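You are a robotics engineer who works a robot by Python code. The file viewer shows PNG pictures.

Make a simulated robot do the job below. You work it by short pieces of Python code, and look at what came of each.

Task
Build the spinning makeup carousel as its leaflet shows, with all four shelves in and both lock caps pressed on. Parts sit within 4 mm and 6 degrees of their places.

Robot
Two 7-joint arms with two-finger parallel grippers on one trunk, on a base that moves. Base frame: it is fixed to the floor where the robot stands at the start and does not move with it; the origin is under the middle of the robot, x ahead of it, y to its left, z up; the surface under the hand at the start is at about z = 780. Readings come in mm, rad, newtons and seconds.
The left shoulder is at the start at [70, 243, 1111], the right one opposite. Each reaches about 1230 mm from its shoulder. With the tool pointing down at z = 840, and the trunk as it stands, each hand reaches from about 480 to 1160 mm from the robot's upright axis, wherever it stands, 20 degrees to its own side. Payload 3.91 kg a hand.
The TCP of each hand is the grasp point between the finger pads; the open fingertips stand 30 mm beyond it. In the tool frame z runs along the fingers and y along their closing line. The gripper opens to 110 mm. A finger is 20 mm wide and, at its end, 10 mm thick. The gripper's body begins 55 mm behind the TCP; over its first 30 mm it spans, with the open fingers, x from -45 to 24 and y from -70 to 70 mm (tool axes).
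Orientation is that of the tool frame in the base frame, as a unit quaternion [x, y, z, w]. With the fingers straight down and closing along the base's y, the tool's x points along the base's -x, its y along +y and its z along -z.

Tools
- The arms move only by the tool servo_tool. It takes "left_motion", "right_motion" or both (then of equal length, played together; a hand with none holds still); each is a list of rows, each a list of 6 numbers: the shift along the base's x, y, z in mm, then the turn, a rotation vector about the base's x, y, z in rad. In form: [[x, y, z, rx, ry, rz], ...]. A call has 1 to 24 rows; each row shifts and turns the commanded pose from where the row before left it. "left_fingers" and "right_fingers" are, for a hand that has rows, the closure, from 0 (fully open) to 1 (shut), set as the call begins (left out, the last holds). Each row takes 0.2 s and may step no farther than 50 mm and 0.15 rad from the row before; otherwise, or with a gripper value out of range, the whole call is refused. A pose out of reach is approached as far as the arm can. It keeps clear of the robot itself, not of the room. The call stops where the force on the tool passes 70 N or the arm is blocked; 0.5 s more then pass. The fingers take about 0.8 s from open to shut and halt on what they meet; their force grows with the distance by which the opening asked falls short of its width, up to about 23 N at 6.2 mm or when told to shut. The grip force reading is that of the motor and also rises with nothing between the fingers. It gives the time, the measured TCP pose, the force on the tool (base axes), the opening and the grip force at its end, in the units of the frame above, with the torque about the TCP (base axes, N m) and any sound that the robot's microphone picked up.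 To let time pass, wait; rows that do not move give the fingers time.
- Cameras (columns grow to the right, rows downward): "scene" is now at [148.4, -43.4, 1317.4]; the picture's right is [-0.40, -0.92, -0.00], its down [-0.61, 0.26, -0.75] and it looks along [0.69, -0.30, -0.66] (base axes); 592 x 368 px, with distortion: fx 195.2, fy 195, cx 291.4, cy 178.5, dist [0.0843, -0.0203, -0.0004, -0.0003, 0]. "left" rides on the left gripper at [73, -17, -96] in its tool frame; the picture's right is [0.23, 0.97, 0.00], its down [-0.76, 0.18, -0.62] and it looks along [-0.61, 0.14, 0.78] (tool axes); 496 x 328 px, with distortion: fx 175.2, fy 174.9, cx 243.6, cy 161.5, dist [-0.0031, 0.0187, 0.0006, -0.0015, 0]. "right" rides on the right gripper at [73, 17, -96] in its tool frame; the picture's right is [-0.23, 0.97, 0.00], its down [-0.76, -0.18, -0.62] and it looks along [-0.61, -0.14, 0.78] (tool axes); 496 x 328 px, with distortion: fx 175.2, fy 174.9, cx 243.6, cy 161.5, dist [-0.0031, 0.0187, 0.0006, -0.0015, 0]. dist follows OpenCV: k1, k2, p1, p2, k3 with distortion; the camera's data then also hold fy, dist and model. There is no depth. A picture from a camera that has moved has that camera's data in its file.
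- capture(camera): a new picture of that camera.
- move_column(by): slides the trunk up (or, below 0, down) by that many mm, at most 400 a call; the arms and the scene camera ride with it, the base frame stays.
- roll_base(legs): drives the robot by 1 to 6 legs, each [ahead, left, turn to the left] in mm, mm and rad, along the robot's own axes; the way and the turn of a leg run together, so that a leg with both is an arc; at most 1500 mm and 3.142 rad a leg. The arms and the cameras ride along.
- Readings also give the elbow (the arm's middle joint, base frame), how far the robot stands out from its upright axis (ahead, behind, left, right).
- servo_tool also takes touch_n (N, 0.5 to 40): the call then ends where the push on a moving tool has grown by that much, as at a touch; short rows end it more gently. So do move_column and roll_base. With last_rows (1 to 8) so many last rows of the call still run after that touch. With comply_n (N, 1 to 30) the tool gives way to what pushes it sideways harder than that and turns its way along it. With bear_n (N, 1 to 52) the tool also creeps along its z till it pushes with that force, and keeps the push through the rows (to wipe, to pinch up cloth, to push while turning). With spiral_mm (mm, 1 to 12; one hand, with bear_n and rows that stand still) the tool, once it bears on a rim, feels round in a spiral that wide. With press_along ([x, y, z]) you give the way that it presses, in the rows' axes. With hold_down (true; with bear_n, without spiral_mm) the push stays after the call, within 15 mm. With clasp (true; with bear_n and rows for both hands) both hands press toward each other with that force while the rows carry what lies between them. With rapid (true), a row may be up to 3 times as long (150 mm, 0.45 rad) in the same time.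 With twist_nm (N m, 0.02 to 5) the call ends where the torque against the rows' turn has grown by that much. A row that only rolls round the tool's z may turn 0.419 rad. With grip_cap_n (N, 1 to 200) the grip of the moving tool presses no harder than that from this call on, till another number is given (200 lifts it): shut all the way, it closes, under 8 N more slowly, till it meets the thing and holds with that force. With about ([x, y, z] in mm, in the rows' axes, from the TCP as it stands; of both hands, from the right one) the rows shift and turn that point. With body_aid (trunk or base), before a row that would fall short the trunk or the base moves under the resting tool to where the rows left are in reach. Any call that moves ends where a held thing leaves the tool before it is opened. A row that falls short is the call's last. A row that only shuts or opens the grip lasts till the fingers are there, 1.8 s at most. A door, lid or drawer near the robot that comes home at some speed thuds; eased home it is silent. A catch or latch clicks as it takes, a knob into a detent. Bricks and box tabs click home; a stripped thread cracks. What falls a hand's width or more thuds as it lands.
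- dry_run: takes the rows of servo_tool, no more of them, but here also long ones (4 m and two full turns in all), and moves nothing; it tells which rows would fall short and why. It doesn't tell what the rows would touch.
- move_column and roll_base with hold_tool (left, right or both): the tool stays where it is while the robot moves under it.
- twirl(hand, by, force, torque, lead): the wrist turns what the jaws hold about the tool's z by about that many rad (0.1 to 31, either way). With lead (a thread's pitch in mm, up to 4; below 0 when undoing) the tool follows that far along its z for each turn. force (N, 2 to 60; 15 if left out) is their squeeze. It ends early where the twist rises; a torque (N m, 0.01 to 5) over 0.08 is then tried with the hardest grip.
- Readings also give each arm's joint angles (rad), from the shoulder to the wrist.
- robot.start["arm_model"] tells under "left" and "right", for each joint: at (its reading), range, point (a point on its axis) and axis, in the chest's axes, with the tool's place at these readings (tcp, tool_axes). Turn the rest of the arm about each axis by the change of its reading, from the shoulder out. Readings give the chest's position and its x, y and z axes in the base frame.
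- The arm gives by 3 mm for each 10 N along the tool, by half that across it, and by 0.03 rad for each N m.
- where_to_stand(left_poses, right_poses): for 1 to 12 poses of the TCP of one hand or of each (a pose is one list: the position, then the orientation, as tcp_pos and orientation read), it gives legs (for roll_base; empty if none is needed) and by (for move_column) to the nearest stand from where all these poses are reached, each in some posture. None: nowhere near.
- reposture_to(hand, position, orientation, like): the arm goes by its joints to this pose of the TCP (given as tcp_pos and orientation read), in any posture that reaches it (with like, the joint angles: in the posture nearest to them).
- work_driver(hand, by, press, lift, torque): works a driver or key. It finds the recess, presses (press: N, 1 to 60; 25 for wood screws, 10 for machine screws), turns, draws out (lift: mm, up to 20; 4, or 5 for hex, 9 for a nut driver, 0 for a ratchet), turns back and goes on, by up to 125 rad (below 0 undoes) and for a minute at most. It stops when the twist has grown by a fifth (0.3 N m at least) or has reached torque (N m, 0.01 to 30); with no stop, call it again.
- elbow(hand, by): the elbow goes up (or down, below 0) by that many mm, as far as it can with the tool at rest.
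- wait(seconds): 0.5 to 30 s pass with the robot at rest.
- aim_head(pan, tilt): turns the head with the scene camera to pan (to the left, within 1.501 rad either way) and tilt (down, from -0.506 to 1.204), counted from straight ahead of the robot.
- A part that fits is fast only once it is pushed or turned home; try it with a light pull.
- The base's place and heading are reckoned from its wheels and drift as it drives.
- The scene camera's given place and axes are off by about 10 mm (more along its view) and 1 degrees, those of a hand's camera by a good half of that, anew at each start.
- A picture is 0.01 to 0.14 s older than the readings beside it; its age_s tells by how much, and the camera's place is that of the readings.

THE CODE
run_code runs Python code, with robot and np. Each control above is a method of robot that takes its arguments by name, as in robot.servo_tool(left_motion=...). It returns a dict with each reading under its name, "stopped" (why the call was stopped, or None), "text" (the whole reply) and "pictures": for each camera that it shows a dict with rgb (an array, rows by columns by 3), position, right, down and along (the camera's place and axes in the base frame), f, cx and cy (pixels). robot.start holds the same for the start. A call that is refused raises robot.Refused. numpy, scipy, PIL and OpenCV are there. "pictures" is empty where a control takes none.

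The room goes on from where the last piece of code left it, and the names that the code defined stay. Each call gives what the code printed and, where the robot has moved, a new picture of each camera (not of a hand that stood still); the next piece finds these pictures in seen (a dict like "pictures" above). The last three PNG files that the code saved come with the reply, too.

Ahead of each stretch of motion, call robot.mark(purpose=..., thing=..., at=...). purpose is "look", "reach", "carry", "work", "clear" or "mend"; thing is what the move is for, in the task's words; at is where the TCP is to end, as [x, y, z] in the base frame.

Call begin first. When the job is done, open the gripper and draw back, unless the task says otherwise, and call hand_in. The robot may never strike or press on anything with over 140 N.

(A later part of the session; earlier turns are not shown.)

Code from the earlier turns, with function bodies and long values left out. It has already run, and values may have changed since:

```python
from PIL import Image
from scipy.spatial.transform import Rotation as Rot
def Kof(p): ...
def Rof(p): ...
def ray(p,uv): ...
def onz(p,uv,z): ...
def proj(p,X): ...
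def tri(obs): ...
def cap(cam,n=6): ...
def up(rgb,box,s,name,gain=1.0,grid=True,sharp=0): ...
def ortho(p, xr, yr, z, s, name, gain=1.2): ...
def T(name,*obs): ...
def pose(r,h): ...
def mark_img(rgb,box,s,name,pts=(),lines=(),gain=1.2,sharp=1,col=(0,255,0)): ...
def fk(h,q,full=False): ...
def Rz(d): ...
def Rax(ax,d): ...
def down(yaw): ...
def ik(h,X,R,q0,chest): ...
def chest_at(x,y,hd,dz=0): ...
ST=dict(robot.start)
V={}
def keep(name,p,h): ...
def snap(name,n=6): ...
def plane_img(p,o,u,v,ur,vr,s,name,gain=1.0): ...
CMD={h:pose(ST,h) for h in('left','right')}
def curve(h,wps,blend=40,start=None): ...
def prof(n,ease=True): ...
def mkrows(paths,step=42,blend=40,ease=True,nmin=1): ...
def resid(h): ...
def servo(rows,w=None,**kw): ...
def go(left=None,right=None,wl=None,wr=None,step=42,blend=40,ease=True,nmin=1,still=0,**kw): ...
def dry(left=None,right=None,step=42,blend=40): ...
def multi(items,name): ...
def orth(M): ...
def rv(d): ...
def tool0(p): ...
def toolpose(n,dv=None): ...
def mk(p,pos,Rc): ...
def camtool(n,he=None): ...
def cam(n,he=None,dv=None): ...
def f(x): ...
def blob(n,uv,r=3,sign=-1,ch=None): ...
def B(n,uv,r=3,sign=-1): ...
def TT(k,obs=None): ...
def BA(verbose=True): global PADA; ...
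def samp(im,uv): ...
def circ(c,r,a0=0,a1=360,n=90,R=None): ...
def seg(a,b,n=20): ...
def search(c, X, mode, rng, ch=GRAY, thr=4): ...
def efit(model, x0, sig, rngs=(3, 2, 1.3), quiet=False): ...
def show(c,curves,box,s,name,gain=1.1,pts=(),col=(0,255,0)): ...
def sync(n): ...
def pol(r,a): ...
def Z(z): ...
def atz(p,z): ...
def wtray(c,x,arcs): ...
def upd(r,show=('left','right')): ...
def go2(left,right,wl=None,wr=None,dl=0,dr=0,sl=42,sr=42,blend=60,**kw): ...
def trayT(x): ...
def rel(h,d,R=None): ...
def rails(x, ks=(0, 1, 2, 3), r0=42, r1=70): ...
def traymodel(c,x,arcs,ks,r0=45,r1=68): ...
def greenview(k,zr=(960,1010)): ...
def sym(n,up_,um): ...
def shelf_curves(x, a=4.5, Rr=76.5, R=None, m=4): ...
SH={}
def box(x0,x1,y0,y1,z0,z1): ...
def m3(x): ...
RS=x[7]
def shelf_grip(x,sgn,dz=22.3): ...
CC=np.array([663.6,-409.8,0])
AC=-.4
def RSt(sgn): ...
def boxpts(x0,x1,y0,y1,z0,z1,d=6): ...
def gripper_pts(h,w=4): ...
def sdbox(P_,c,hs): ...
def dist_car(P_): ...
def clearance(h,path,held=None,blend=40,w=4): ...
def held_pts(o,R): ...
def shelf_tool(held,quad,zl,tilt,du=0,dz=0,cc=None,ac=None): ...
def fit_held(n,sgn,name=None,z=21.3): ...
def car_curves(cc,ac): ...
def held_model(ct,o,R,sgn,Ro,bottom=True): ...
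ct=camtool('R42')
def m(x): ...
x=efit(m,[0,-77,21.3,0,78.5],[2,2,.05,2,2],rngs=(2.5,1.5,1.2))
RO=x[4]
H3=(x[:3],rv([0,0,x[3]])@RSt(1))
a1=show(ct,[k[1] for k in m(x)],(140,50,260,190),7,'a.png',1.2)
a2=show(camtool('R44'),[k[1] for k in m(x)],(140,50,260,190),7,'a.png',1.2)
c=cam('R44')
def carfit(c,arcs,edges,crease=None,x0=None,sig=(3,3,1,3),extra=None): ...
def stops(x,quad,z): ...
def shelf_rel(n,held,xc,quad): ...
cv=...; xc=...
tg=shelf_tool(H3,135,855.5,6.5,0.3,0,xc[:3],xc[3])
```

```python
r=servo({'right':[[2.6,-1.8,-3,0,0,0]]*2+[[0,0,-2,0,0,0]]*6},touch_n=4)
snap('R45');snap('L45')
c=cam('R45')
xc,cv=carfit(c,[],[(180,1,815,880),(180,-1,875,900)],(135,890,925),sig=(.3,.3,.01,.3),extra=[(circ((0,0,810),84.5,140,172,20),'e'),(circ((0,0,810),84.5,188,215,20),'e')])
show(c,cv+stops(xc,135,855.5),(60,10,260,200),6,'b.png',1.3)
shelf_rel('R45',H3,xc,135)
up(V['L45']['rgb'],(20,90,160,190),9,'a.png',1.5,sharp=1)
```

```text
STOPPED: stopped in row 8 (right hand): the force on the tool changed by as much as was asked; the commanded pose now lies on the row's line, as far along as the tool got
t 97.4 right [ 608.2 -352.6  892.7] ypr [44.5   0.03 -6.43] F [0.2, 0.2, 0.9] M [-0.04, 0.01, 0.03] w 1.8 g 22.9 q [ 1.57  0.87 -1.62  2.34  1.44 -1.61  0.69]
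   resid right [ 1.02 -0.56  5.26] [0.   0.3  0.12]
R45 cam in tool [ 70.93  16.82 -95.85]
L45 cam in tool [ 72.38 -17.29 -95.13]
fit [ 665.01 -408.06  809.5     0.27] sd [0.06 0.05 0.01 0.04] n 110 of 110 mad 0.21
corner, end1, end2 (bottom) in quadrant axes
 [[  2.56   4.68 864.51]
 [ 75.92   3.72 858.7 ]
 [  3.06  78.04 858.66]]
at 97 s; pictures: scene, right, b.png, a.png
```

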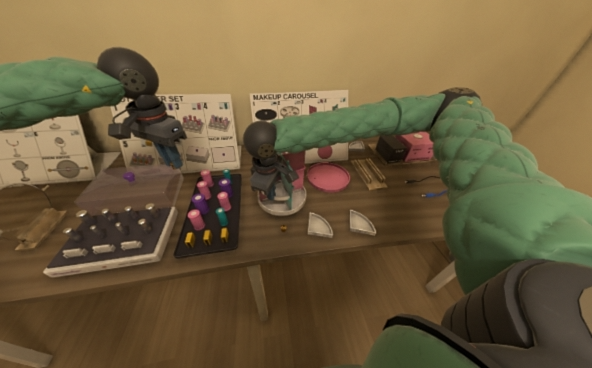

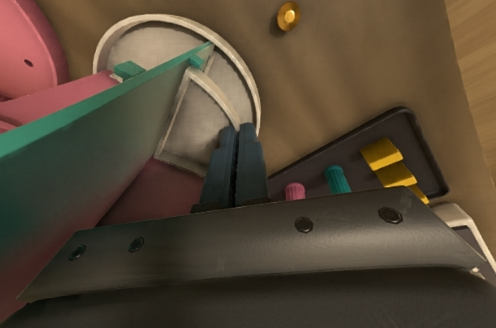

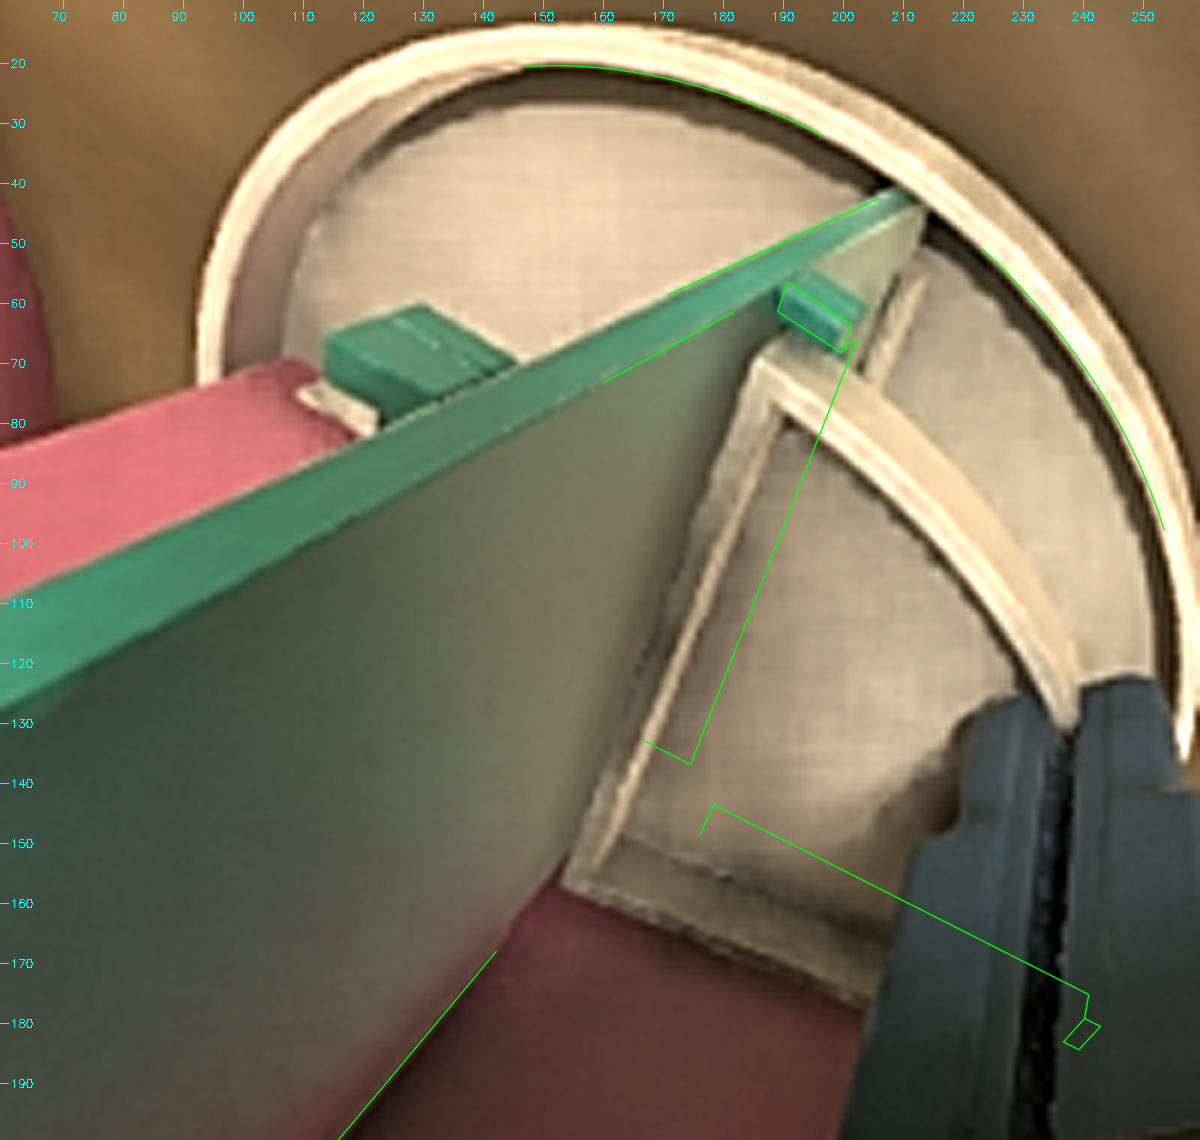

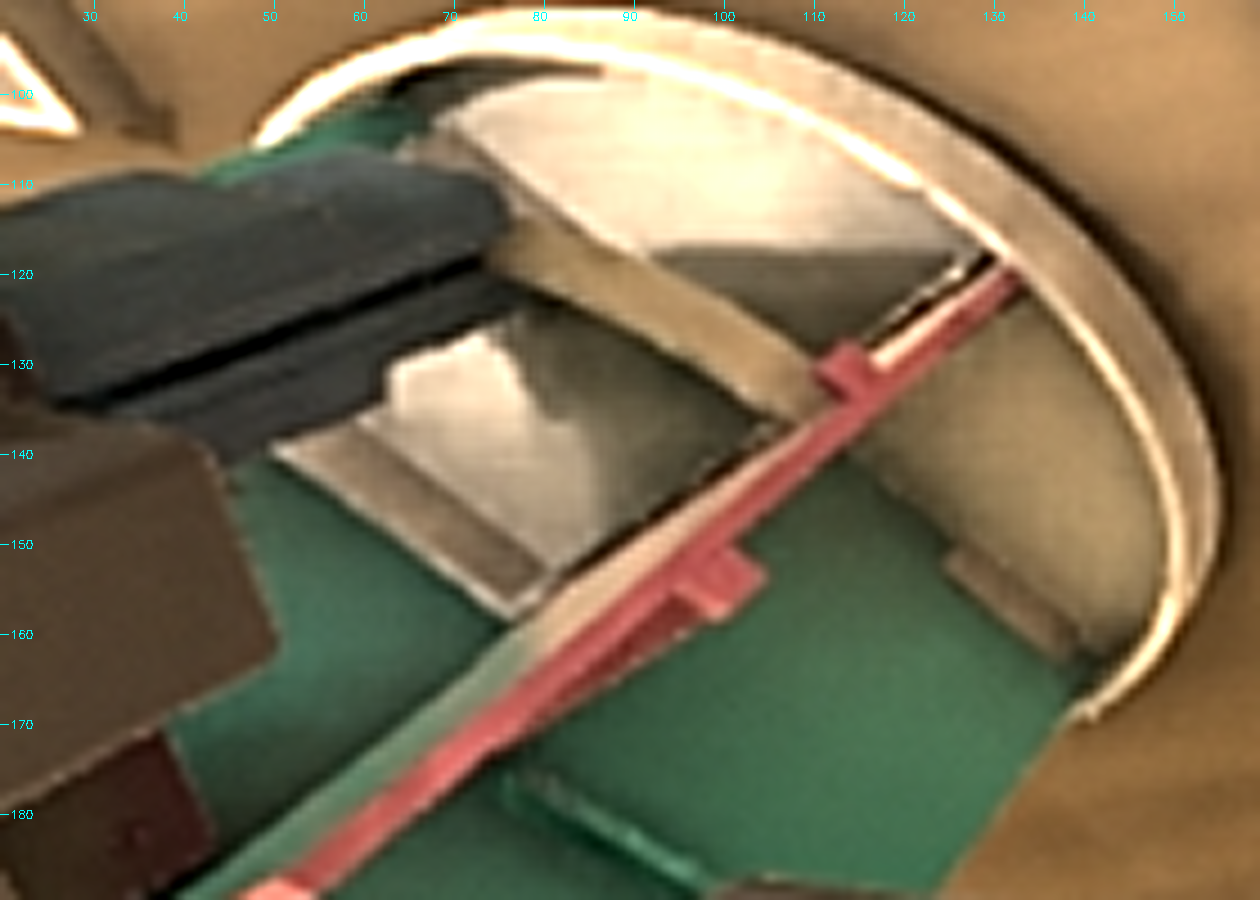

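```python
robot.mark(purpose='clear',thing='first low shelf',at=[592,-337,1040])
r=servo({'right':[[0]*6]},{'right':14})
r=go(right=[rel('right',pol(3,135)+Z(26))],step=12)
snap('R46');snap('L46')
c=cam('R46')
xc,cv=carfit(c,[],[(180,1,815,880),(180,-1,875,900)],(135,890,925),sig=(.3,.3,.01,.3),extra=[(circ((0,0,810),84.5,140,172,20),'e'),(circ((0,0,810),84.5,188,215,20),'e')])
show(c,stops(xc,135,855.5)+shelf_curves(np.r_[xc[:2],872,135+xc[3]],3,RO,m=0),(100,10,280,200),6,'b.png',1.3)
up(V['L46']['rgb'],(20,90,160,190),9,'a.png',1.5,sharp=1)
```

```text
{'left_mean force': [-0.21, 0.06, -0.25], 'right_mean force': [-0.05, 0.3, 0.36]}
t 98.2 right [ 608.  -351.4  891.2] ypr [44.5   0.03 -6.43] F [-0.9, 0.0, -0.8] M [0.04, 0.0, -0.02] w 13.9 g 0.0 q [ 1.57  0.87 -1.62  2.34  1.44 -1.61  0.69]
   resid right [-0.2  1.2 -1.5] [0. 0. 0.]
t 99.3 right [ 606.8 -348.8  918.7] ypr [44.5   0.03 -6.43] F [0.3, 0.1, 0.6] M [0.0, 0.01, 0.0] w 13.9 g 0.0 q [ 1.59  0.87 -1.59  2.35  1.49 -1.63  0.7 ]
   resid right [0.72 1.68 0.  ] [0. 0. 0.]
R46 cam in tool [ 72.55  16.56 -94.91]
L46 cam in tool [ 72.31 -17.22 -95.03]
fit [ 664.9  -407.66  809.5     2.6 ] sd [0.06 0.05 0.01 0.05] n 96 of 110 mad 0.19
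at 99 s; pictures: scene, right, b.png, a.png
```

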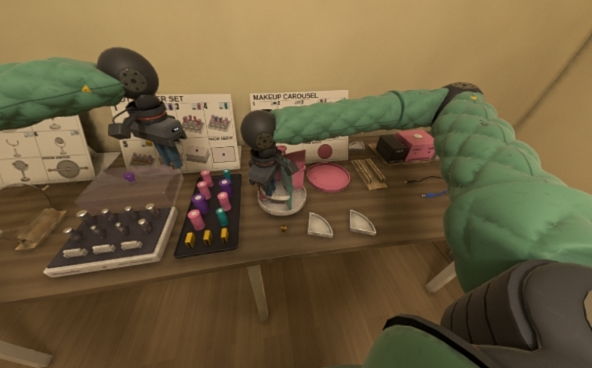

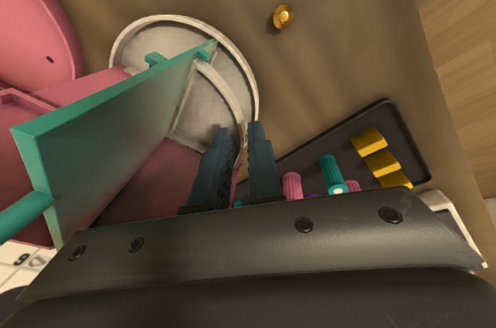

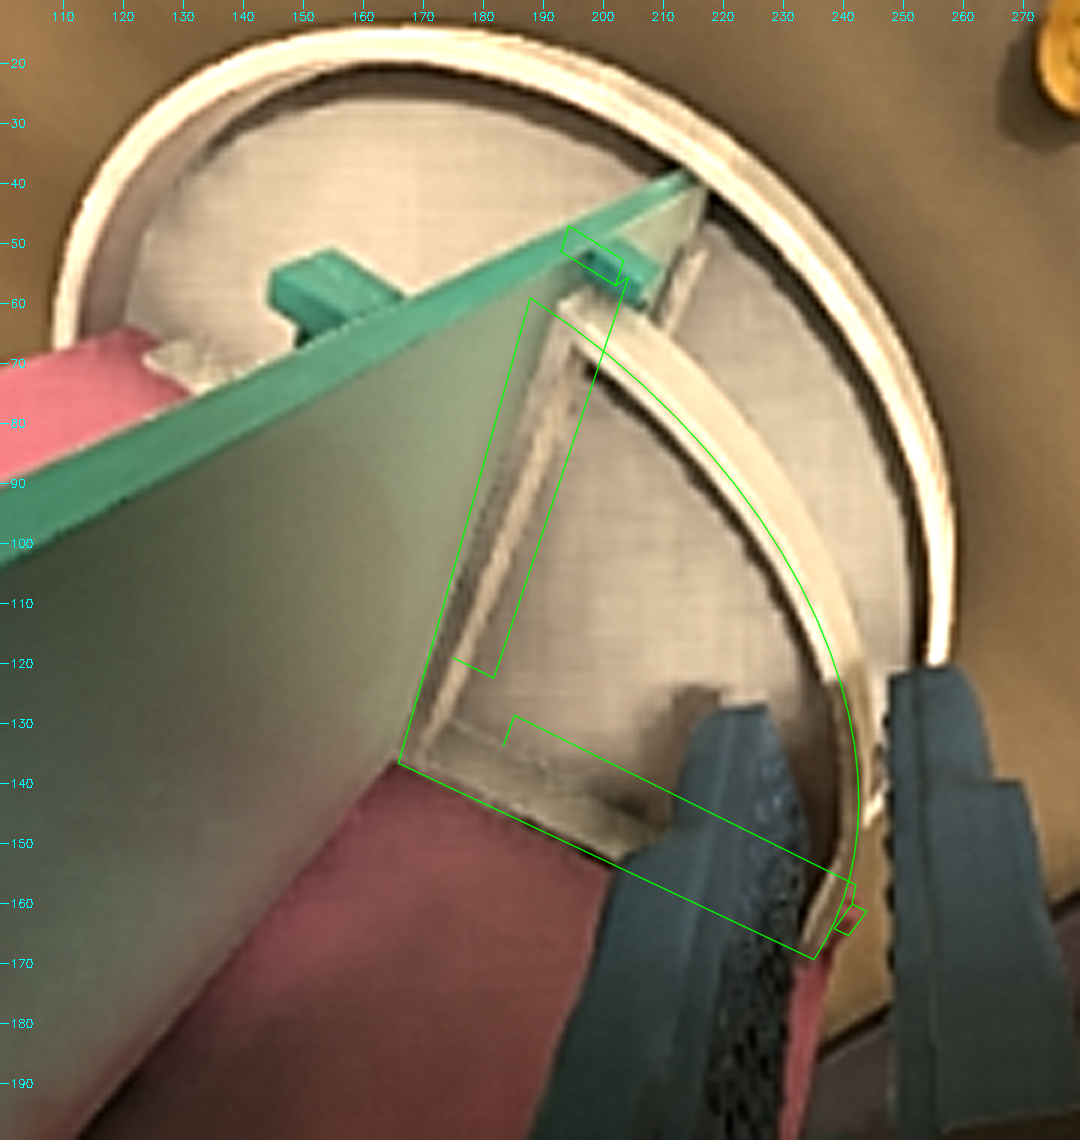

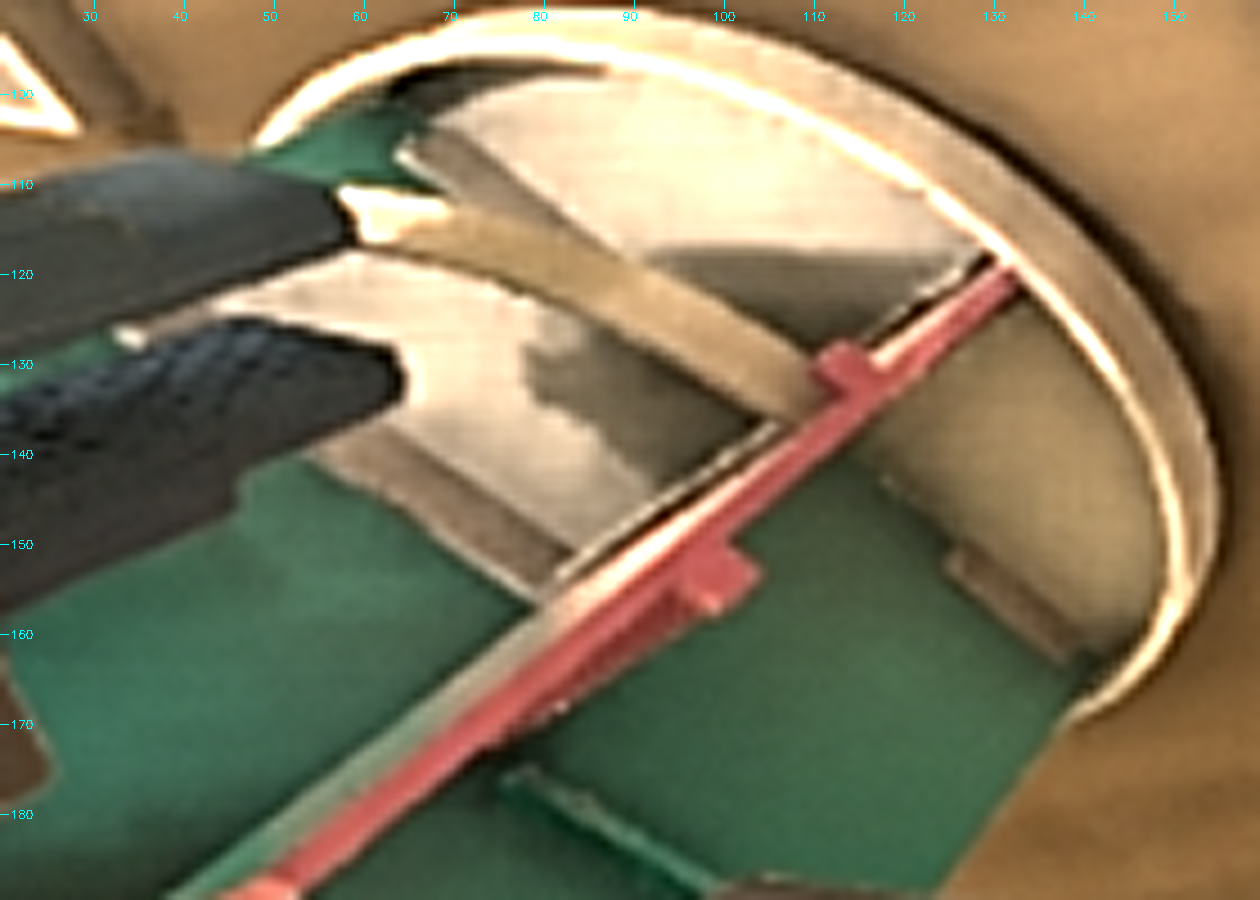

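```python
CC=np.array([664.3,-409.0,0]); AC=0.
g2,R2_=shelf_grip(SH[2],-1,21.8); print(g2)
CMD['right']=((toolpose('R46')[0]+CMD['right'][0])/2,CMD['right'][1])
up_=rel('right',pol(16,135)+Z(125))
path=[up_,((560,-520,1045),down(22)),(atz(g2,900),R2_),(atz(g2,845),None)]
clearance('right',path,w=14); dry(right=path+[(g2,None)])
g1,R1_=shelf_grip(SH[1]+[0,-3,0,0],-1,21.8); print(g1)
dry(right=[up_,((560,-500,1045),down(22)),(atz(g1,930),R1_),(g1,None)])
```

```text
[ 462.88 -631.32  816.8 ]
{'body': (6.5, 0.0), 'bulge': (13.9, 0.0), 'cam': (48.0, 0.0), 'fing': (24.5, 0.31), 'wrist': (42.7, 0.0)}
every row is in reach
[ 507.25 -502.26  816.56]
every row is in reach
at 99 s; pictures: scene
```

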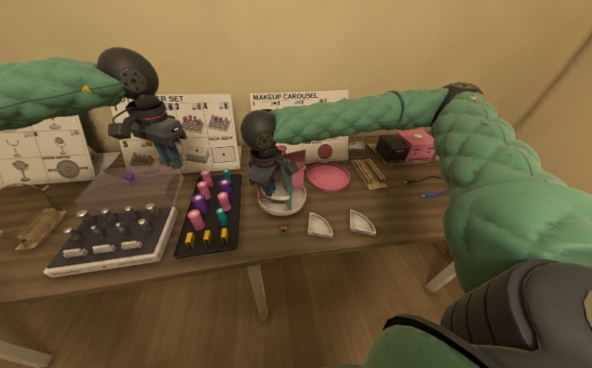

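```python
robot.mark(purpose='reach',thing='second low shelf',at=g2.round().tolist())
r=go(right=path,wr=20,step=42,blend=40)
print(ST['chest position'],ST['robot x, y, heading'])
snap('R47');snap('L47');snap('S47')
def table_shelf(n,x0,sgn,name=None,z=795):
    c=cam(n)
    def m(x):
        o=np.array([x[0],x[1],z]); R=Rz(x[2]); a,b,cc=shelf_curves(o,3.0,x[3],R,6); ci=shelf_curves(o,3.0,x[3]-2.6,R,10)[2]
        near,far,arc,ari=(b,a,cc[-9:],ci[-8:]) if sgn>0 else (a,b,cc[:9],ci[:8])
        return [(c,near,'e'),(c,far[:7],'e'),(c,ari,'e')]
    mr=lambda x:[(c,X[:7] if i==(0 if sgn>0 else 1) else X,'r') for i,X in enumerate(shelf_curves([x[0],x[1],z,x[2]],4.5,RS,m=6))]
    x=efit(mr,[x0[0],x0[1],x0[3]],[4,4,4],rngs=(4,2.5,1.5))
    if name: show(c,shelf_curves([x[0],x[1],z,x[2]],4.5,RS,m=0),(130,30,360,210),5,name,1.2)
    return np.array([x[0],x[1],z,x[2]])
SH[2]=table_shelf('R47',SH[2],-1,'a.png')
c=cam('L47'); show(c,shelf_curves(np.r_[CC[:2],872,135],3,RO,m=0)+[circ(atz(CC,809.5),86.1)],(10,80,160,190),9,'b.png',1.4)
```

```text
t 102.8 right [ 462.4 -631.9  846.5] ypr [ 9.4  -0.11 -0.01] F [0.2, 0.7, -0.7] M [0.0, 0.01, 0.0] w 19.8 g 0.1 q [ 1.42  1.67 -1.62  2.52  1.41 -1.44  0.69]
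   resid right [-0.48 -0.58  1.5 ] [ 0.01 -0.11  0.19]
[56.6, -197.9, 1108.8] [44.8, -196.1, -0.0]
R47 cam in tool [ 71.19  16.37 -94.94]
L47 cam in tool [ 73.02 -18.14 -94.44]
fit [ 453.23 -555.35  -79.92] sd [0.16 0.07 0.17] n 42 of 47 mad 0.19
at 103 s; pictures: scene, right, a.png, b.png
```

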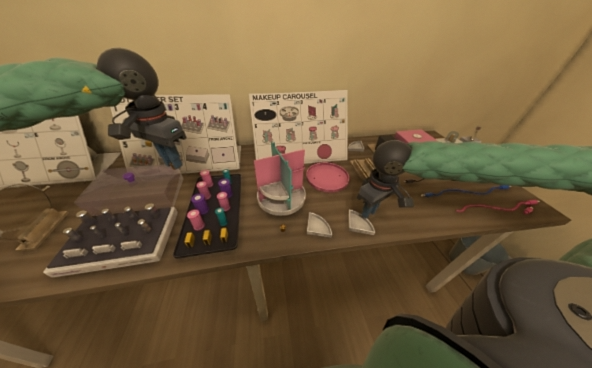

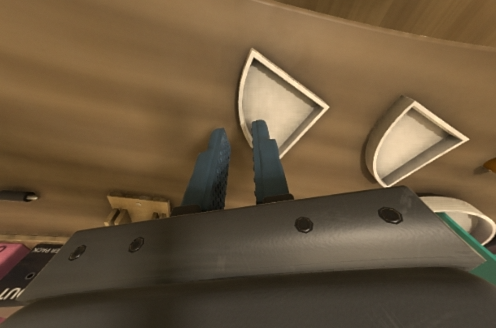

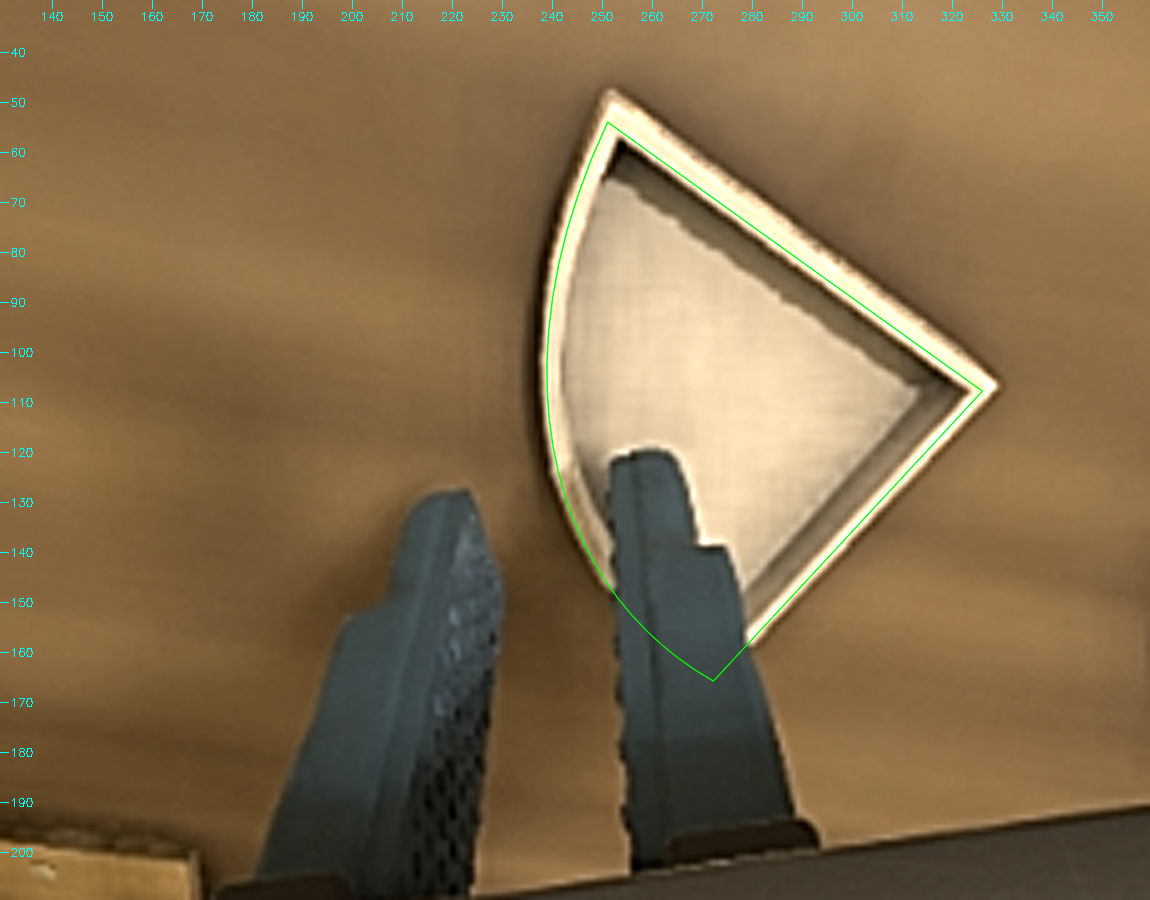

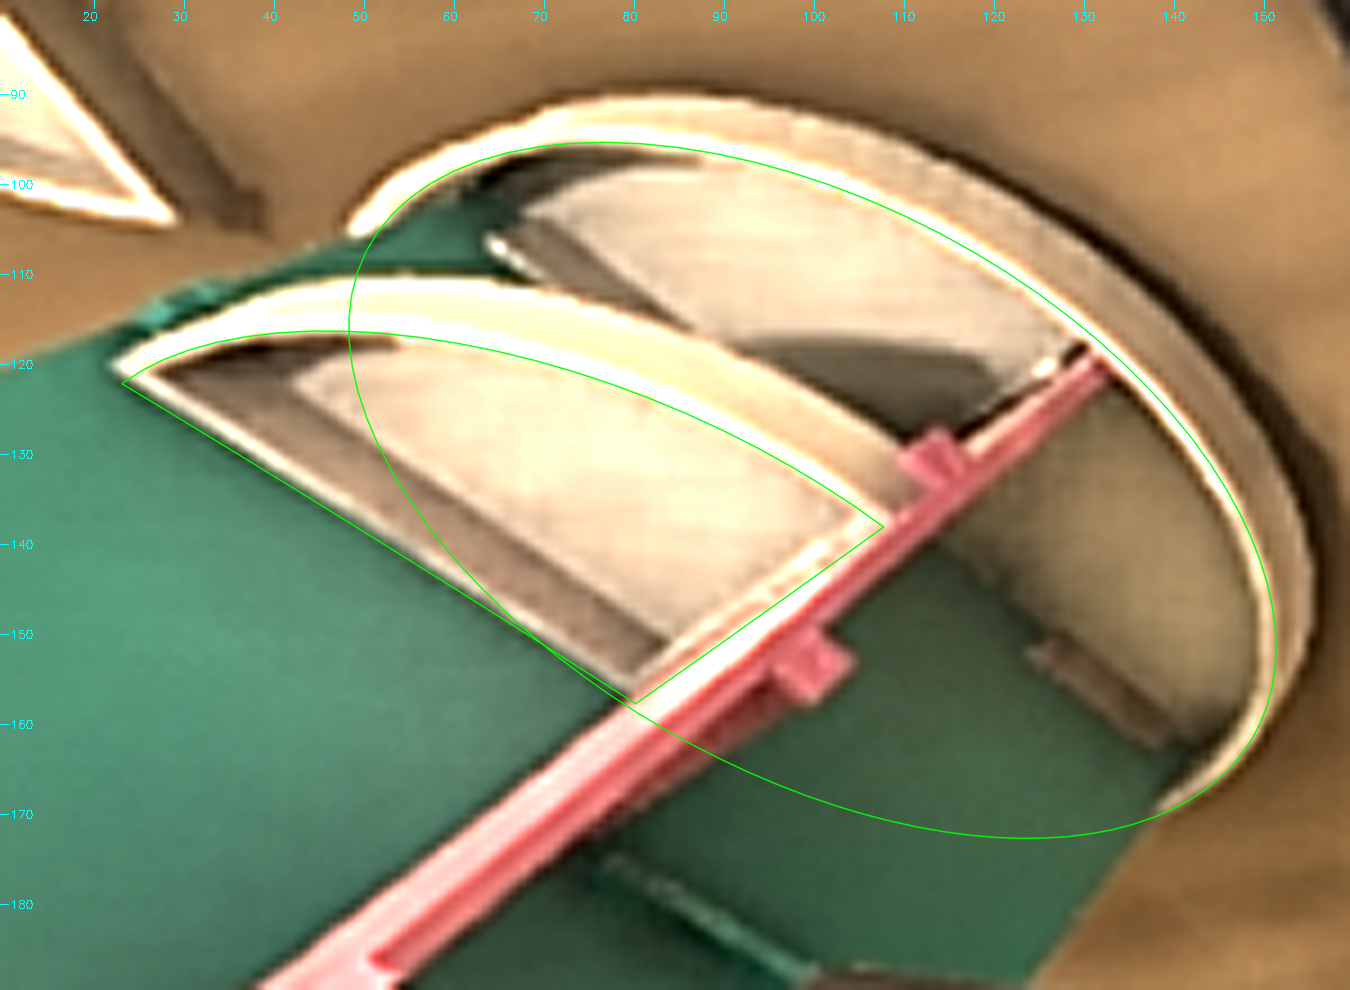

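```python
SH[2]=np.array([452.3,-555.4,795,-80.4]); sync('R47')
g2,R2_=shelf_grip(SH[2],-1,21.6)
r=go(right=[(g2+Z(18),R2_),(g2,None)],step=14,blend=8)
r=servo({'right':[[0]*6]},{'right':0})
snap('R48')
def held_fit(n,sgn,name):
    ct=camtool(n); z=toolpose(n)[0][2]-795
    def m(x):
        R=rv([0,0,x[3]])@RSt(sgn); o=x[:3]
        a,b,c=shelf_curves(o,3.0,RO,R,6); ai,bi,ci=shelf_curves(o,5.6,RO-2.6,R,8)
        if sgn>0: return held_model(ct,o,R,1,RO)
        return [(ct,ai,'e'),(ct,b[:7],'e'),(ct,c[:8],'e')]
    x=efit(m,[0,-75*sgn,z,0],[2,2,.05,2],rngs=(3,2,1.2))
    H=(x[:3],rv([0,0,x[3]])@RSt(sgn)); show(ct,shelf_curves(H[0],3,RO,H[1],0),(130,30,380,210),6,name,1.2); return H
H2=held_fit('R48',-1,'a.png')
p=CMD['right'][0]
b=shelf_tool(H2,-45,857,6.5,45,35); c_=shelf_tool(H2,-45,857,6.5,5,13)
path=[(atz(p,880),None),((600,-640,930),down(30)),((740,-580,935),b[1]),b,c_]; print(b[0],c_[0])
clearance('right',path,held_pts(*H2)); clearance('right',path+[shelf_tool(H2,-45,856,6.5)],held_pts(*H2)); dry(right=path)
```

```text
t 103.8 right [ 463.7 -631.3  814.6] ypr [9.52 0.   0.  ] F [-0.2, -0.5, -0.4] M [0.0, -0.02, 0.01] w 19.8 g 0.1 q [ 1.37  1.65 -1.66  2.5   1.35 -1.39  0.7 ]
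   resid right [-1.43 -0.02 -2.  ] [-0.   -0.   -0.08]
{'left_mean force': [-0.05, 0.14, -0.01], 'right_mean force': [-0.13, -0.04, 0.02]}
t 104.6 right [ 463.8 -631.   814.5] ypr [ 9.52 -0.23 -0.02] F [-0.6, 0.8, 1.3] M [-0.02, -0.05, -0.01] w 2.2 g 23.0 q [ 1.37  1.65 -1.66  2.5   1.34 -1.39  0.71]
   resid right [-1.33  0.28 -2.1 ] [ 0.02 -0.23 -0.08]
R48 cam in tool [ 71.05  16.   -95.29]
fit [ 0.75 74.56 19.06 -0.2 ] sd [0.12 0.08 0.07 0.15] n 31 of 31 mad 0.11
[ 751.62 -495.63  923.86] [ 723.34 -467.35  901.86]
{'body': (6.4, 1.0), 'bulge': (13.9, 1.0), 'cam': (19.7, 1.0), 'fing': (36.9, 1.0), 'wrist': (27.0, 1.0), 'held': (4.6, 1.0)}
{'body': (2.9, 1.0), 'bulge': (10.4, 1.0), 'cam': (5.0, 1.0), 'fing': (33.3, 1.0), 'wrist': (12.8, 1.0), 'held': (1.0, 1.0)}
every row is in reach
at 105 s; pictures: scene, right, a.png
```

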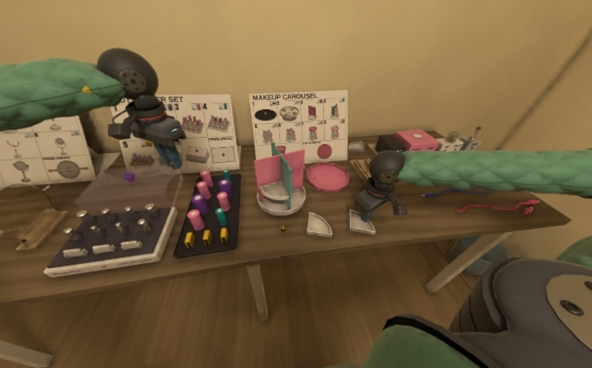

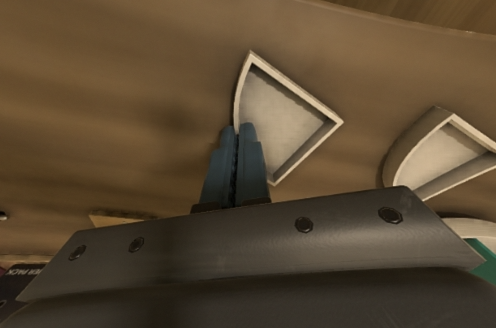

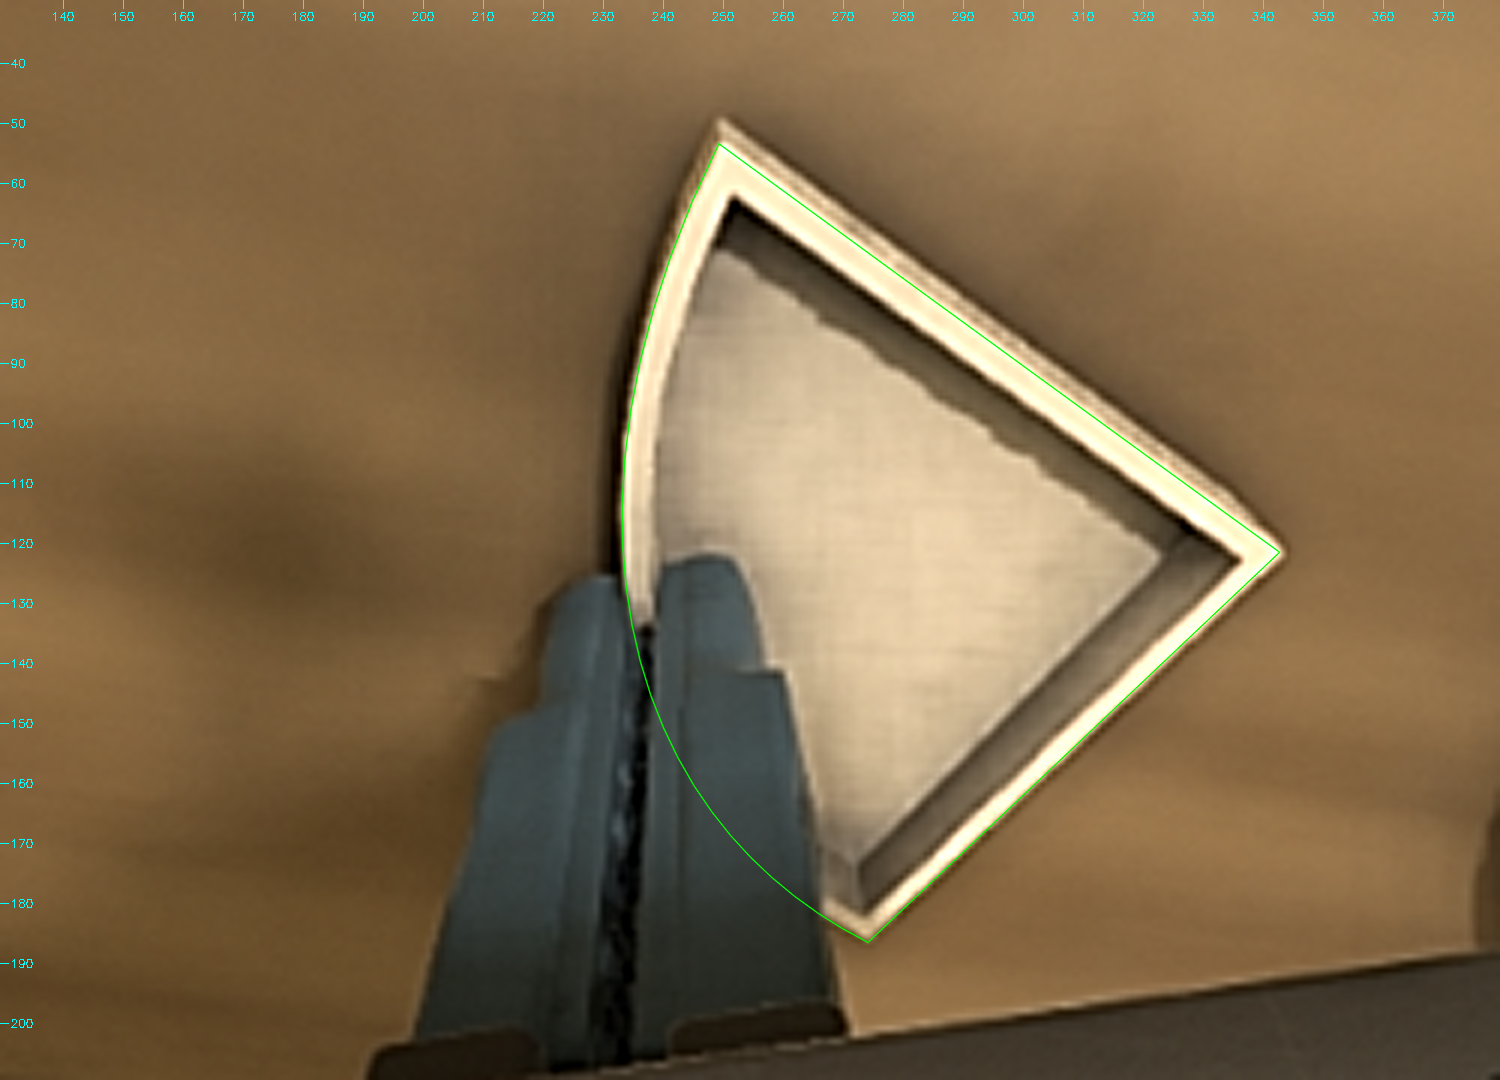

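```python
sync('R48'); p=CMD['right'][0]
b=shelf_tool(H2,-45,857,8,45,35); c_=shelf_tool(H2,-45,857,8,5,13)
path=[(atz(p,880),None),((600,-640,930),down(30)),((740,-580,935),b[1]),b,c_]
clearance('right',path+[shelf_tool(H2,-45,857,8)],held_pts(*H2))
robot.mark(purpose='carry',thing='second low shelf',at=shelf_tool(H2,-45,858,8)[0].round().tolist())
r=go(right=path,step=38)
snap('R49');snap('S49')
c=cam('R49'); xc=np.r_[CC[:2],809.5,AC]
def edges_of(x,lst): return [atz(x,x[2]-809.5)+seg((82.4,2*s,z0),(82.4,2*s,z1),20)@Rz(x[3]+k).T for k,s,z0,z1 in lst]
show(c,stops(xc,-45,856)+[circ(atz(CC,810),84.5)]+edges_of(xc,[(270,1,815,930),(270,-1,815,930),(0,-1,815,930)]),(130,0,496,230),5,'b.png',1.3)
```

```text
{'body': (4.6, 1.0), 'bulge': (12.1, 1.0), 'cam': (6.7, 1.0), 'fing': (33.4, 1.0), 'wrist': (15.2, 1.0), 'held': (1.0, 1.0)}
t 108.1 right [ 721.3 -466.4  901.7] ypr [44.92  0.3   7.69] F [0.3, 0.2, -0.4] M [-0.01, 0.0, 0.03] w 2.2 g 23.5 q [ 1.56  1.03 -1.58  2.03  1.68 -1.52  0.21]
   resid right [-2.62  1.53  0.41] [-0.41 -0.03  0.12]
R49 cam in tool [ 71.92  14.64 -95.33]
at 108 s; pictures: scene, right, b.png
```

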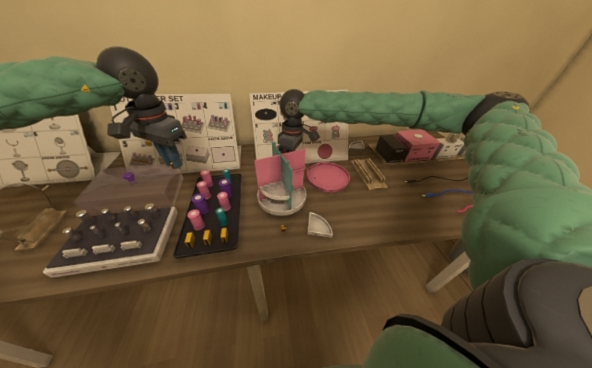

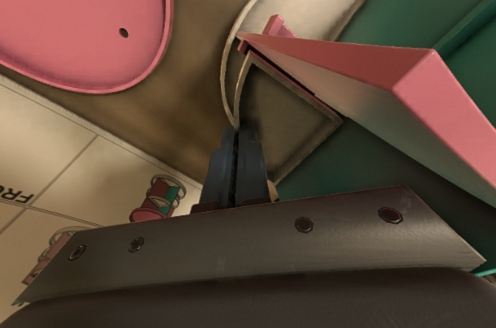

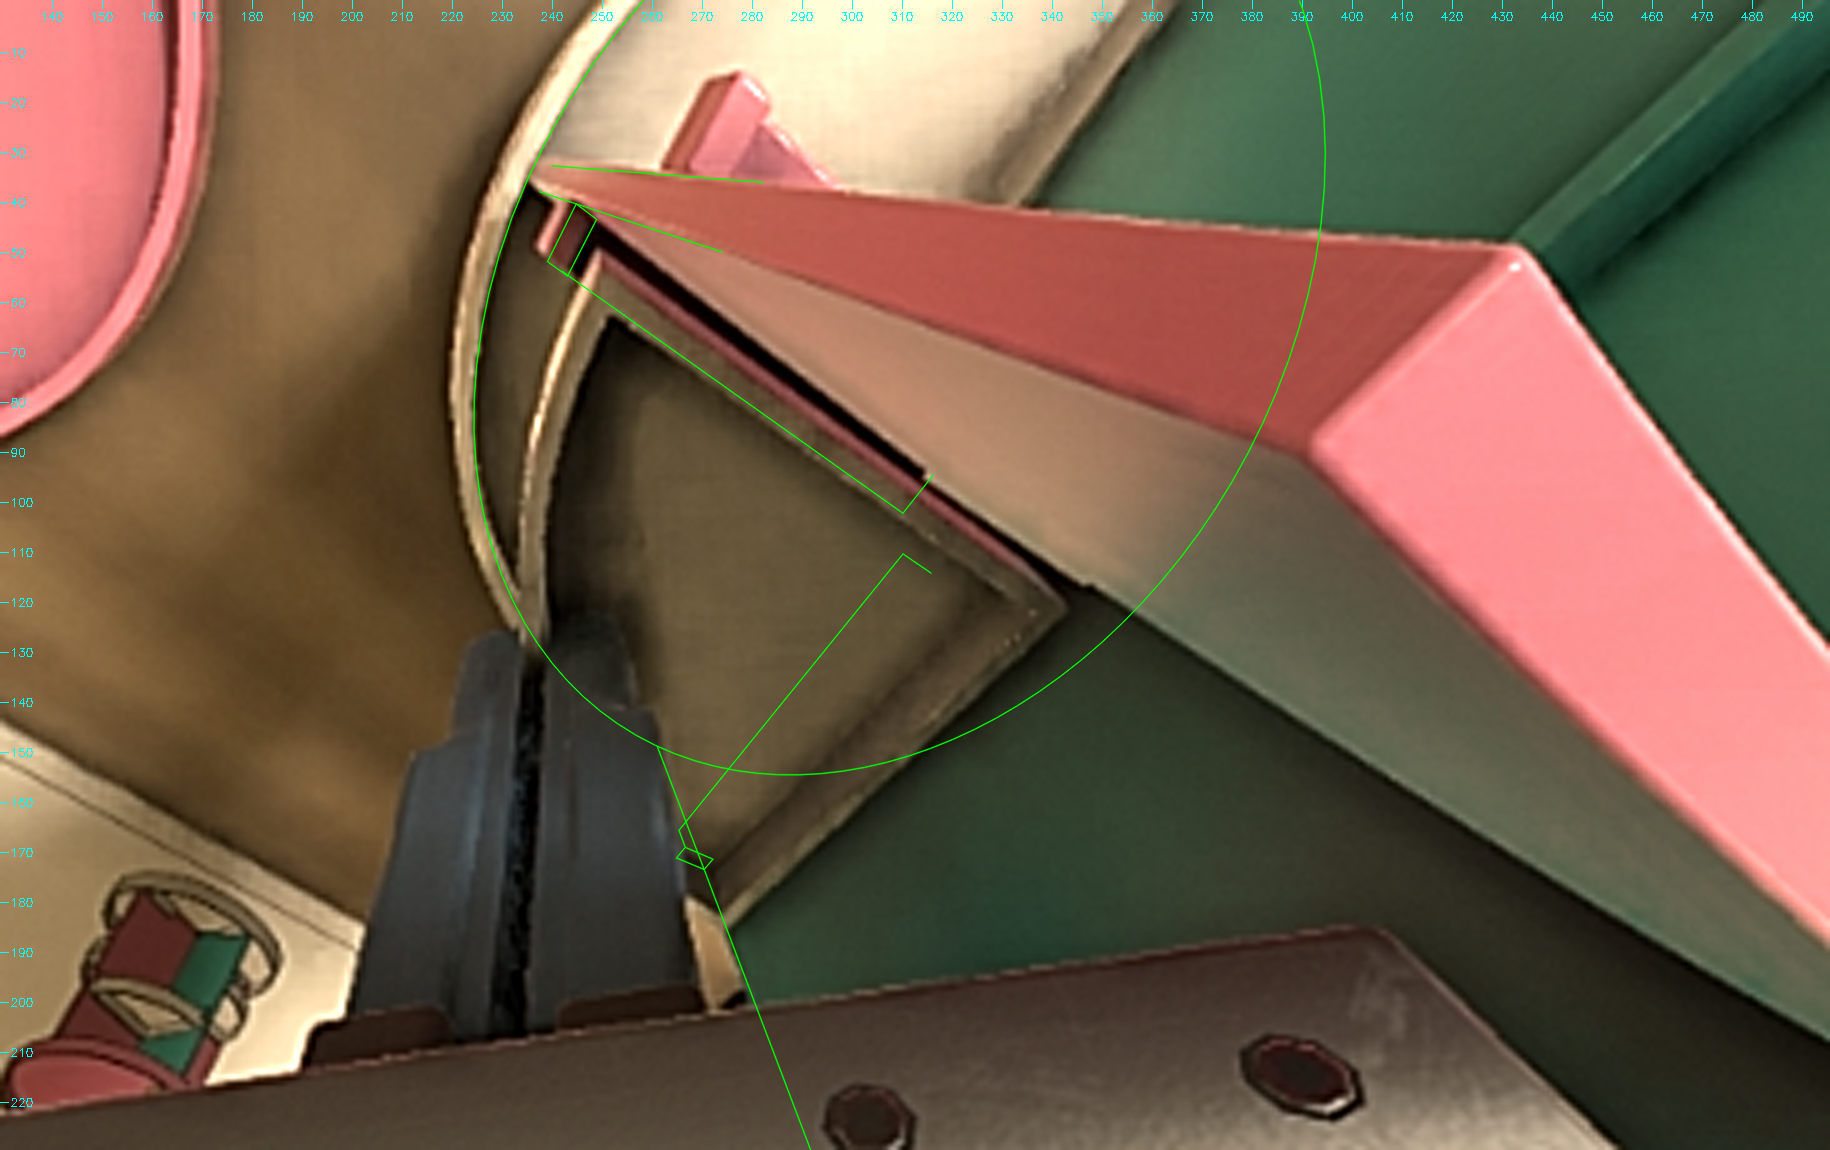

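```python
xc=np.r_[CC[:2],809.5,AC]
print(shelf_rel('R49',H2,xc,-45))
tgt=shelf_tool(H2,-45,856,8,0.3)
print(tgt[0], toolpose('R49')[0], tgt[0]-toolpose('R49')[0])
print(CMD['right'][0])
```

```text
corner, end1, end2 (bottom) in quadrant axes
 [[  5.78   5.23 876.92]
 [ 79.06   4.99 870.13]
 [  5.35  78.47 869.74]]
None
[ 720.6  -464.61  887.29] [ 722.52 -466.79  901.24] [ -1.92   2.18 -13.95]
[ 723.92 -467.93  901.29]
at 108 s; pictures: none, as the robot has not moved
```

```python
rows=[[-1.0,1.1,-2,0,0,0],[-1.1,1.1,-2,0,0,0]]+[[0,0,-2,0,0,0]]*6
r=servo({'right':rows},touch_n=4)
snap('R50'); shelf_rel('R50',H2,xc,-45)
```

```text
STOPPED: stopped in row 8 (right hand): the force on the tool changed by as much as was asked; the commanded pose now lies on the row's line, as far along as the tool got
t 110.2 right [ 721.8 -464.7  890.6] ypr [44.92  0.3   7.69] F [0.8, 0.4, 0.2] M [-0.01, 0.01, -0.03] w 2.2 g 23.0 q [ 1.55  1.03 -1.59  2.03  1.67 -1.51  0.21]
   resid right [-0.02  1.03  5.31] [-0.41 -0.03  0.12]
R50 cam in tool [ 72.49  15.14 -95.86]
corner, end1, end2 (bottom) in quadrant axes
 [[  4.15   5.42 866.08]
 [ 77.44   5.18 859.32]
 [  3.73  78.67 858.95]]
at 110 s; pictures: scene, right
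```

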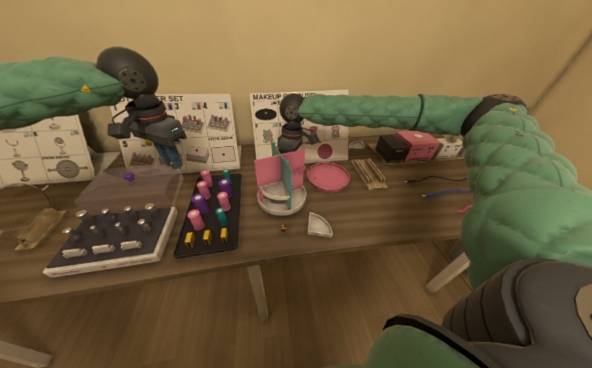

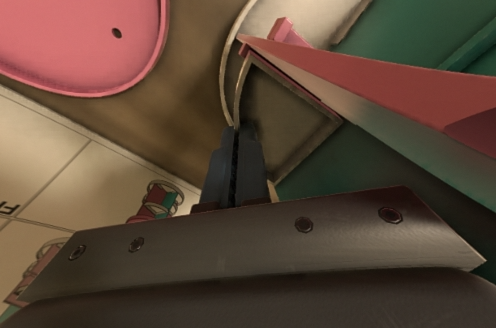

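```python
c=cam('R50'); t,R=toolpose('R50')
o=t+R@H2[0]; Rs=R@H2[1]
up(c['rgb'],(200,0,360,210),5,'a.png',1.8)
show(c,stops(xc,-45,855.5)+shelf_curves(o,3,RO,Rs,0),(200,0,360,210),5,'b.png',1.8)
snap('L50'); c=cam('L50'); p=proj(c,[[700,-440,870]])[0]; print(p)
up(c['rgb'],(0,0,496,328),2,'c.png',1.3)
```

```text
L50 cam in tool [ 72.99 -17.88 -94.44]
[ 91.54 178.66]
at 110 s; pictures: a.png, b.png, c.png
```

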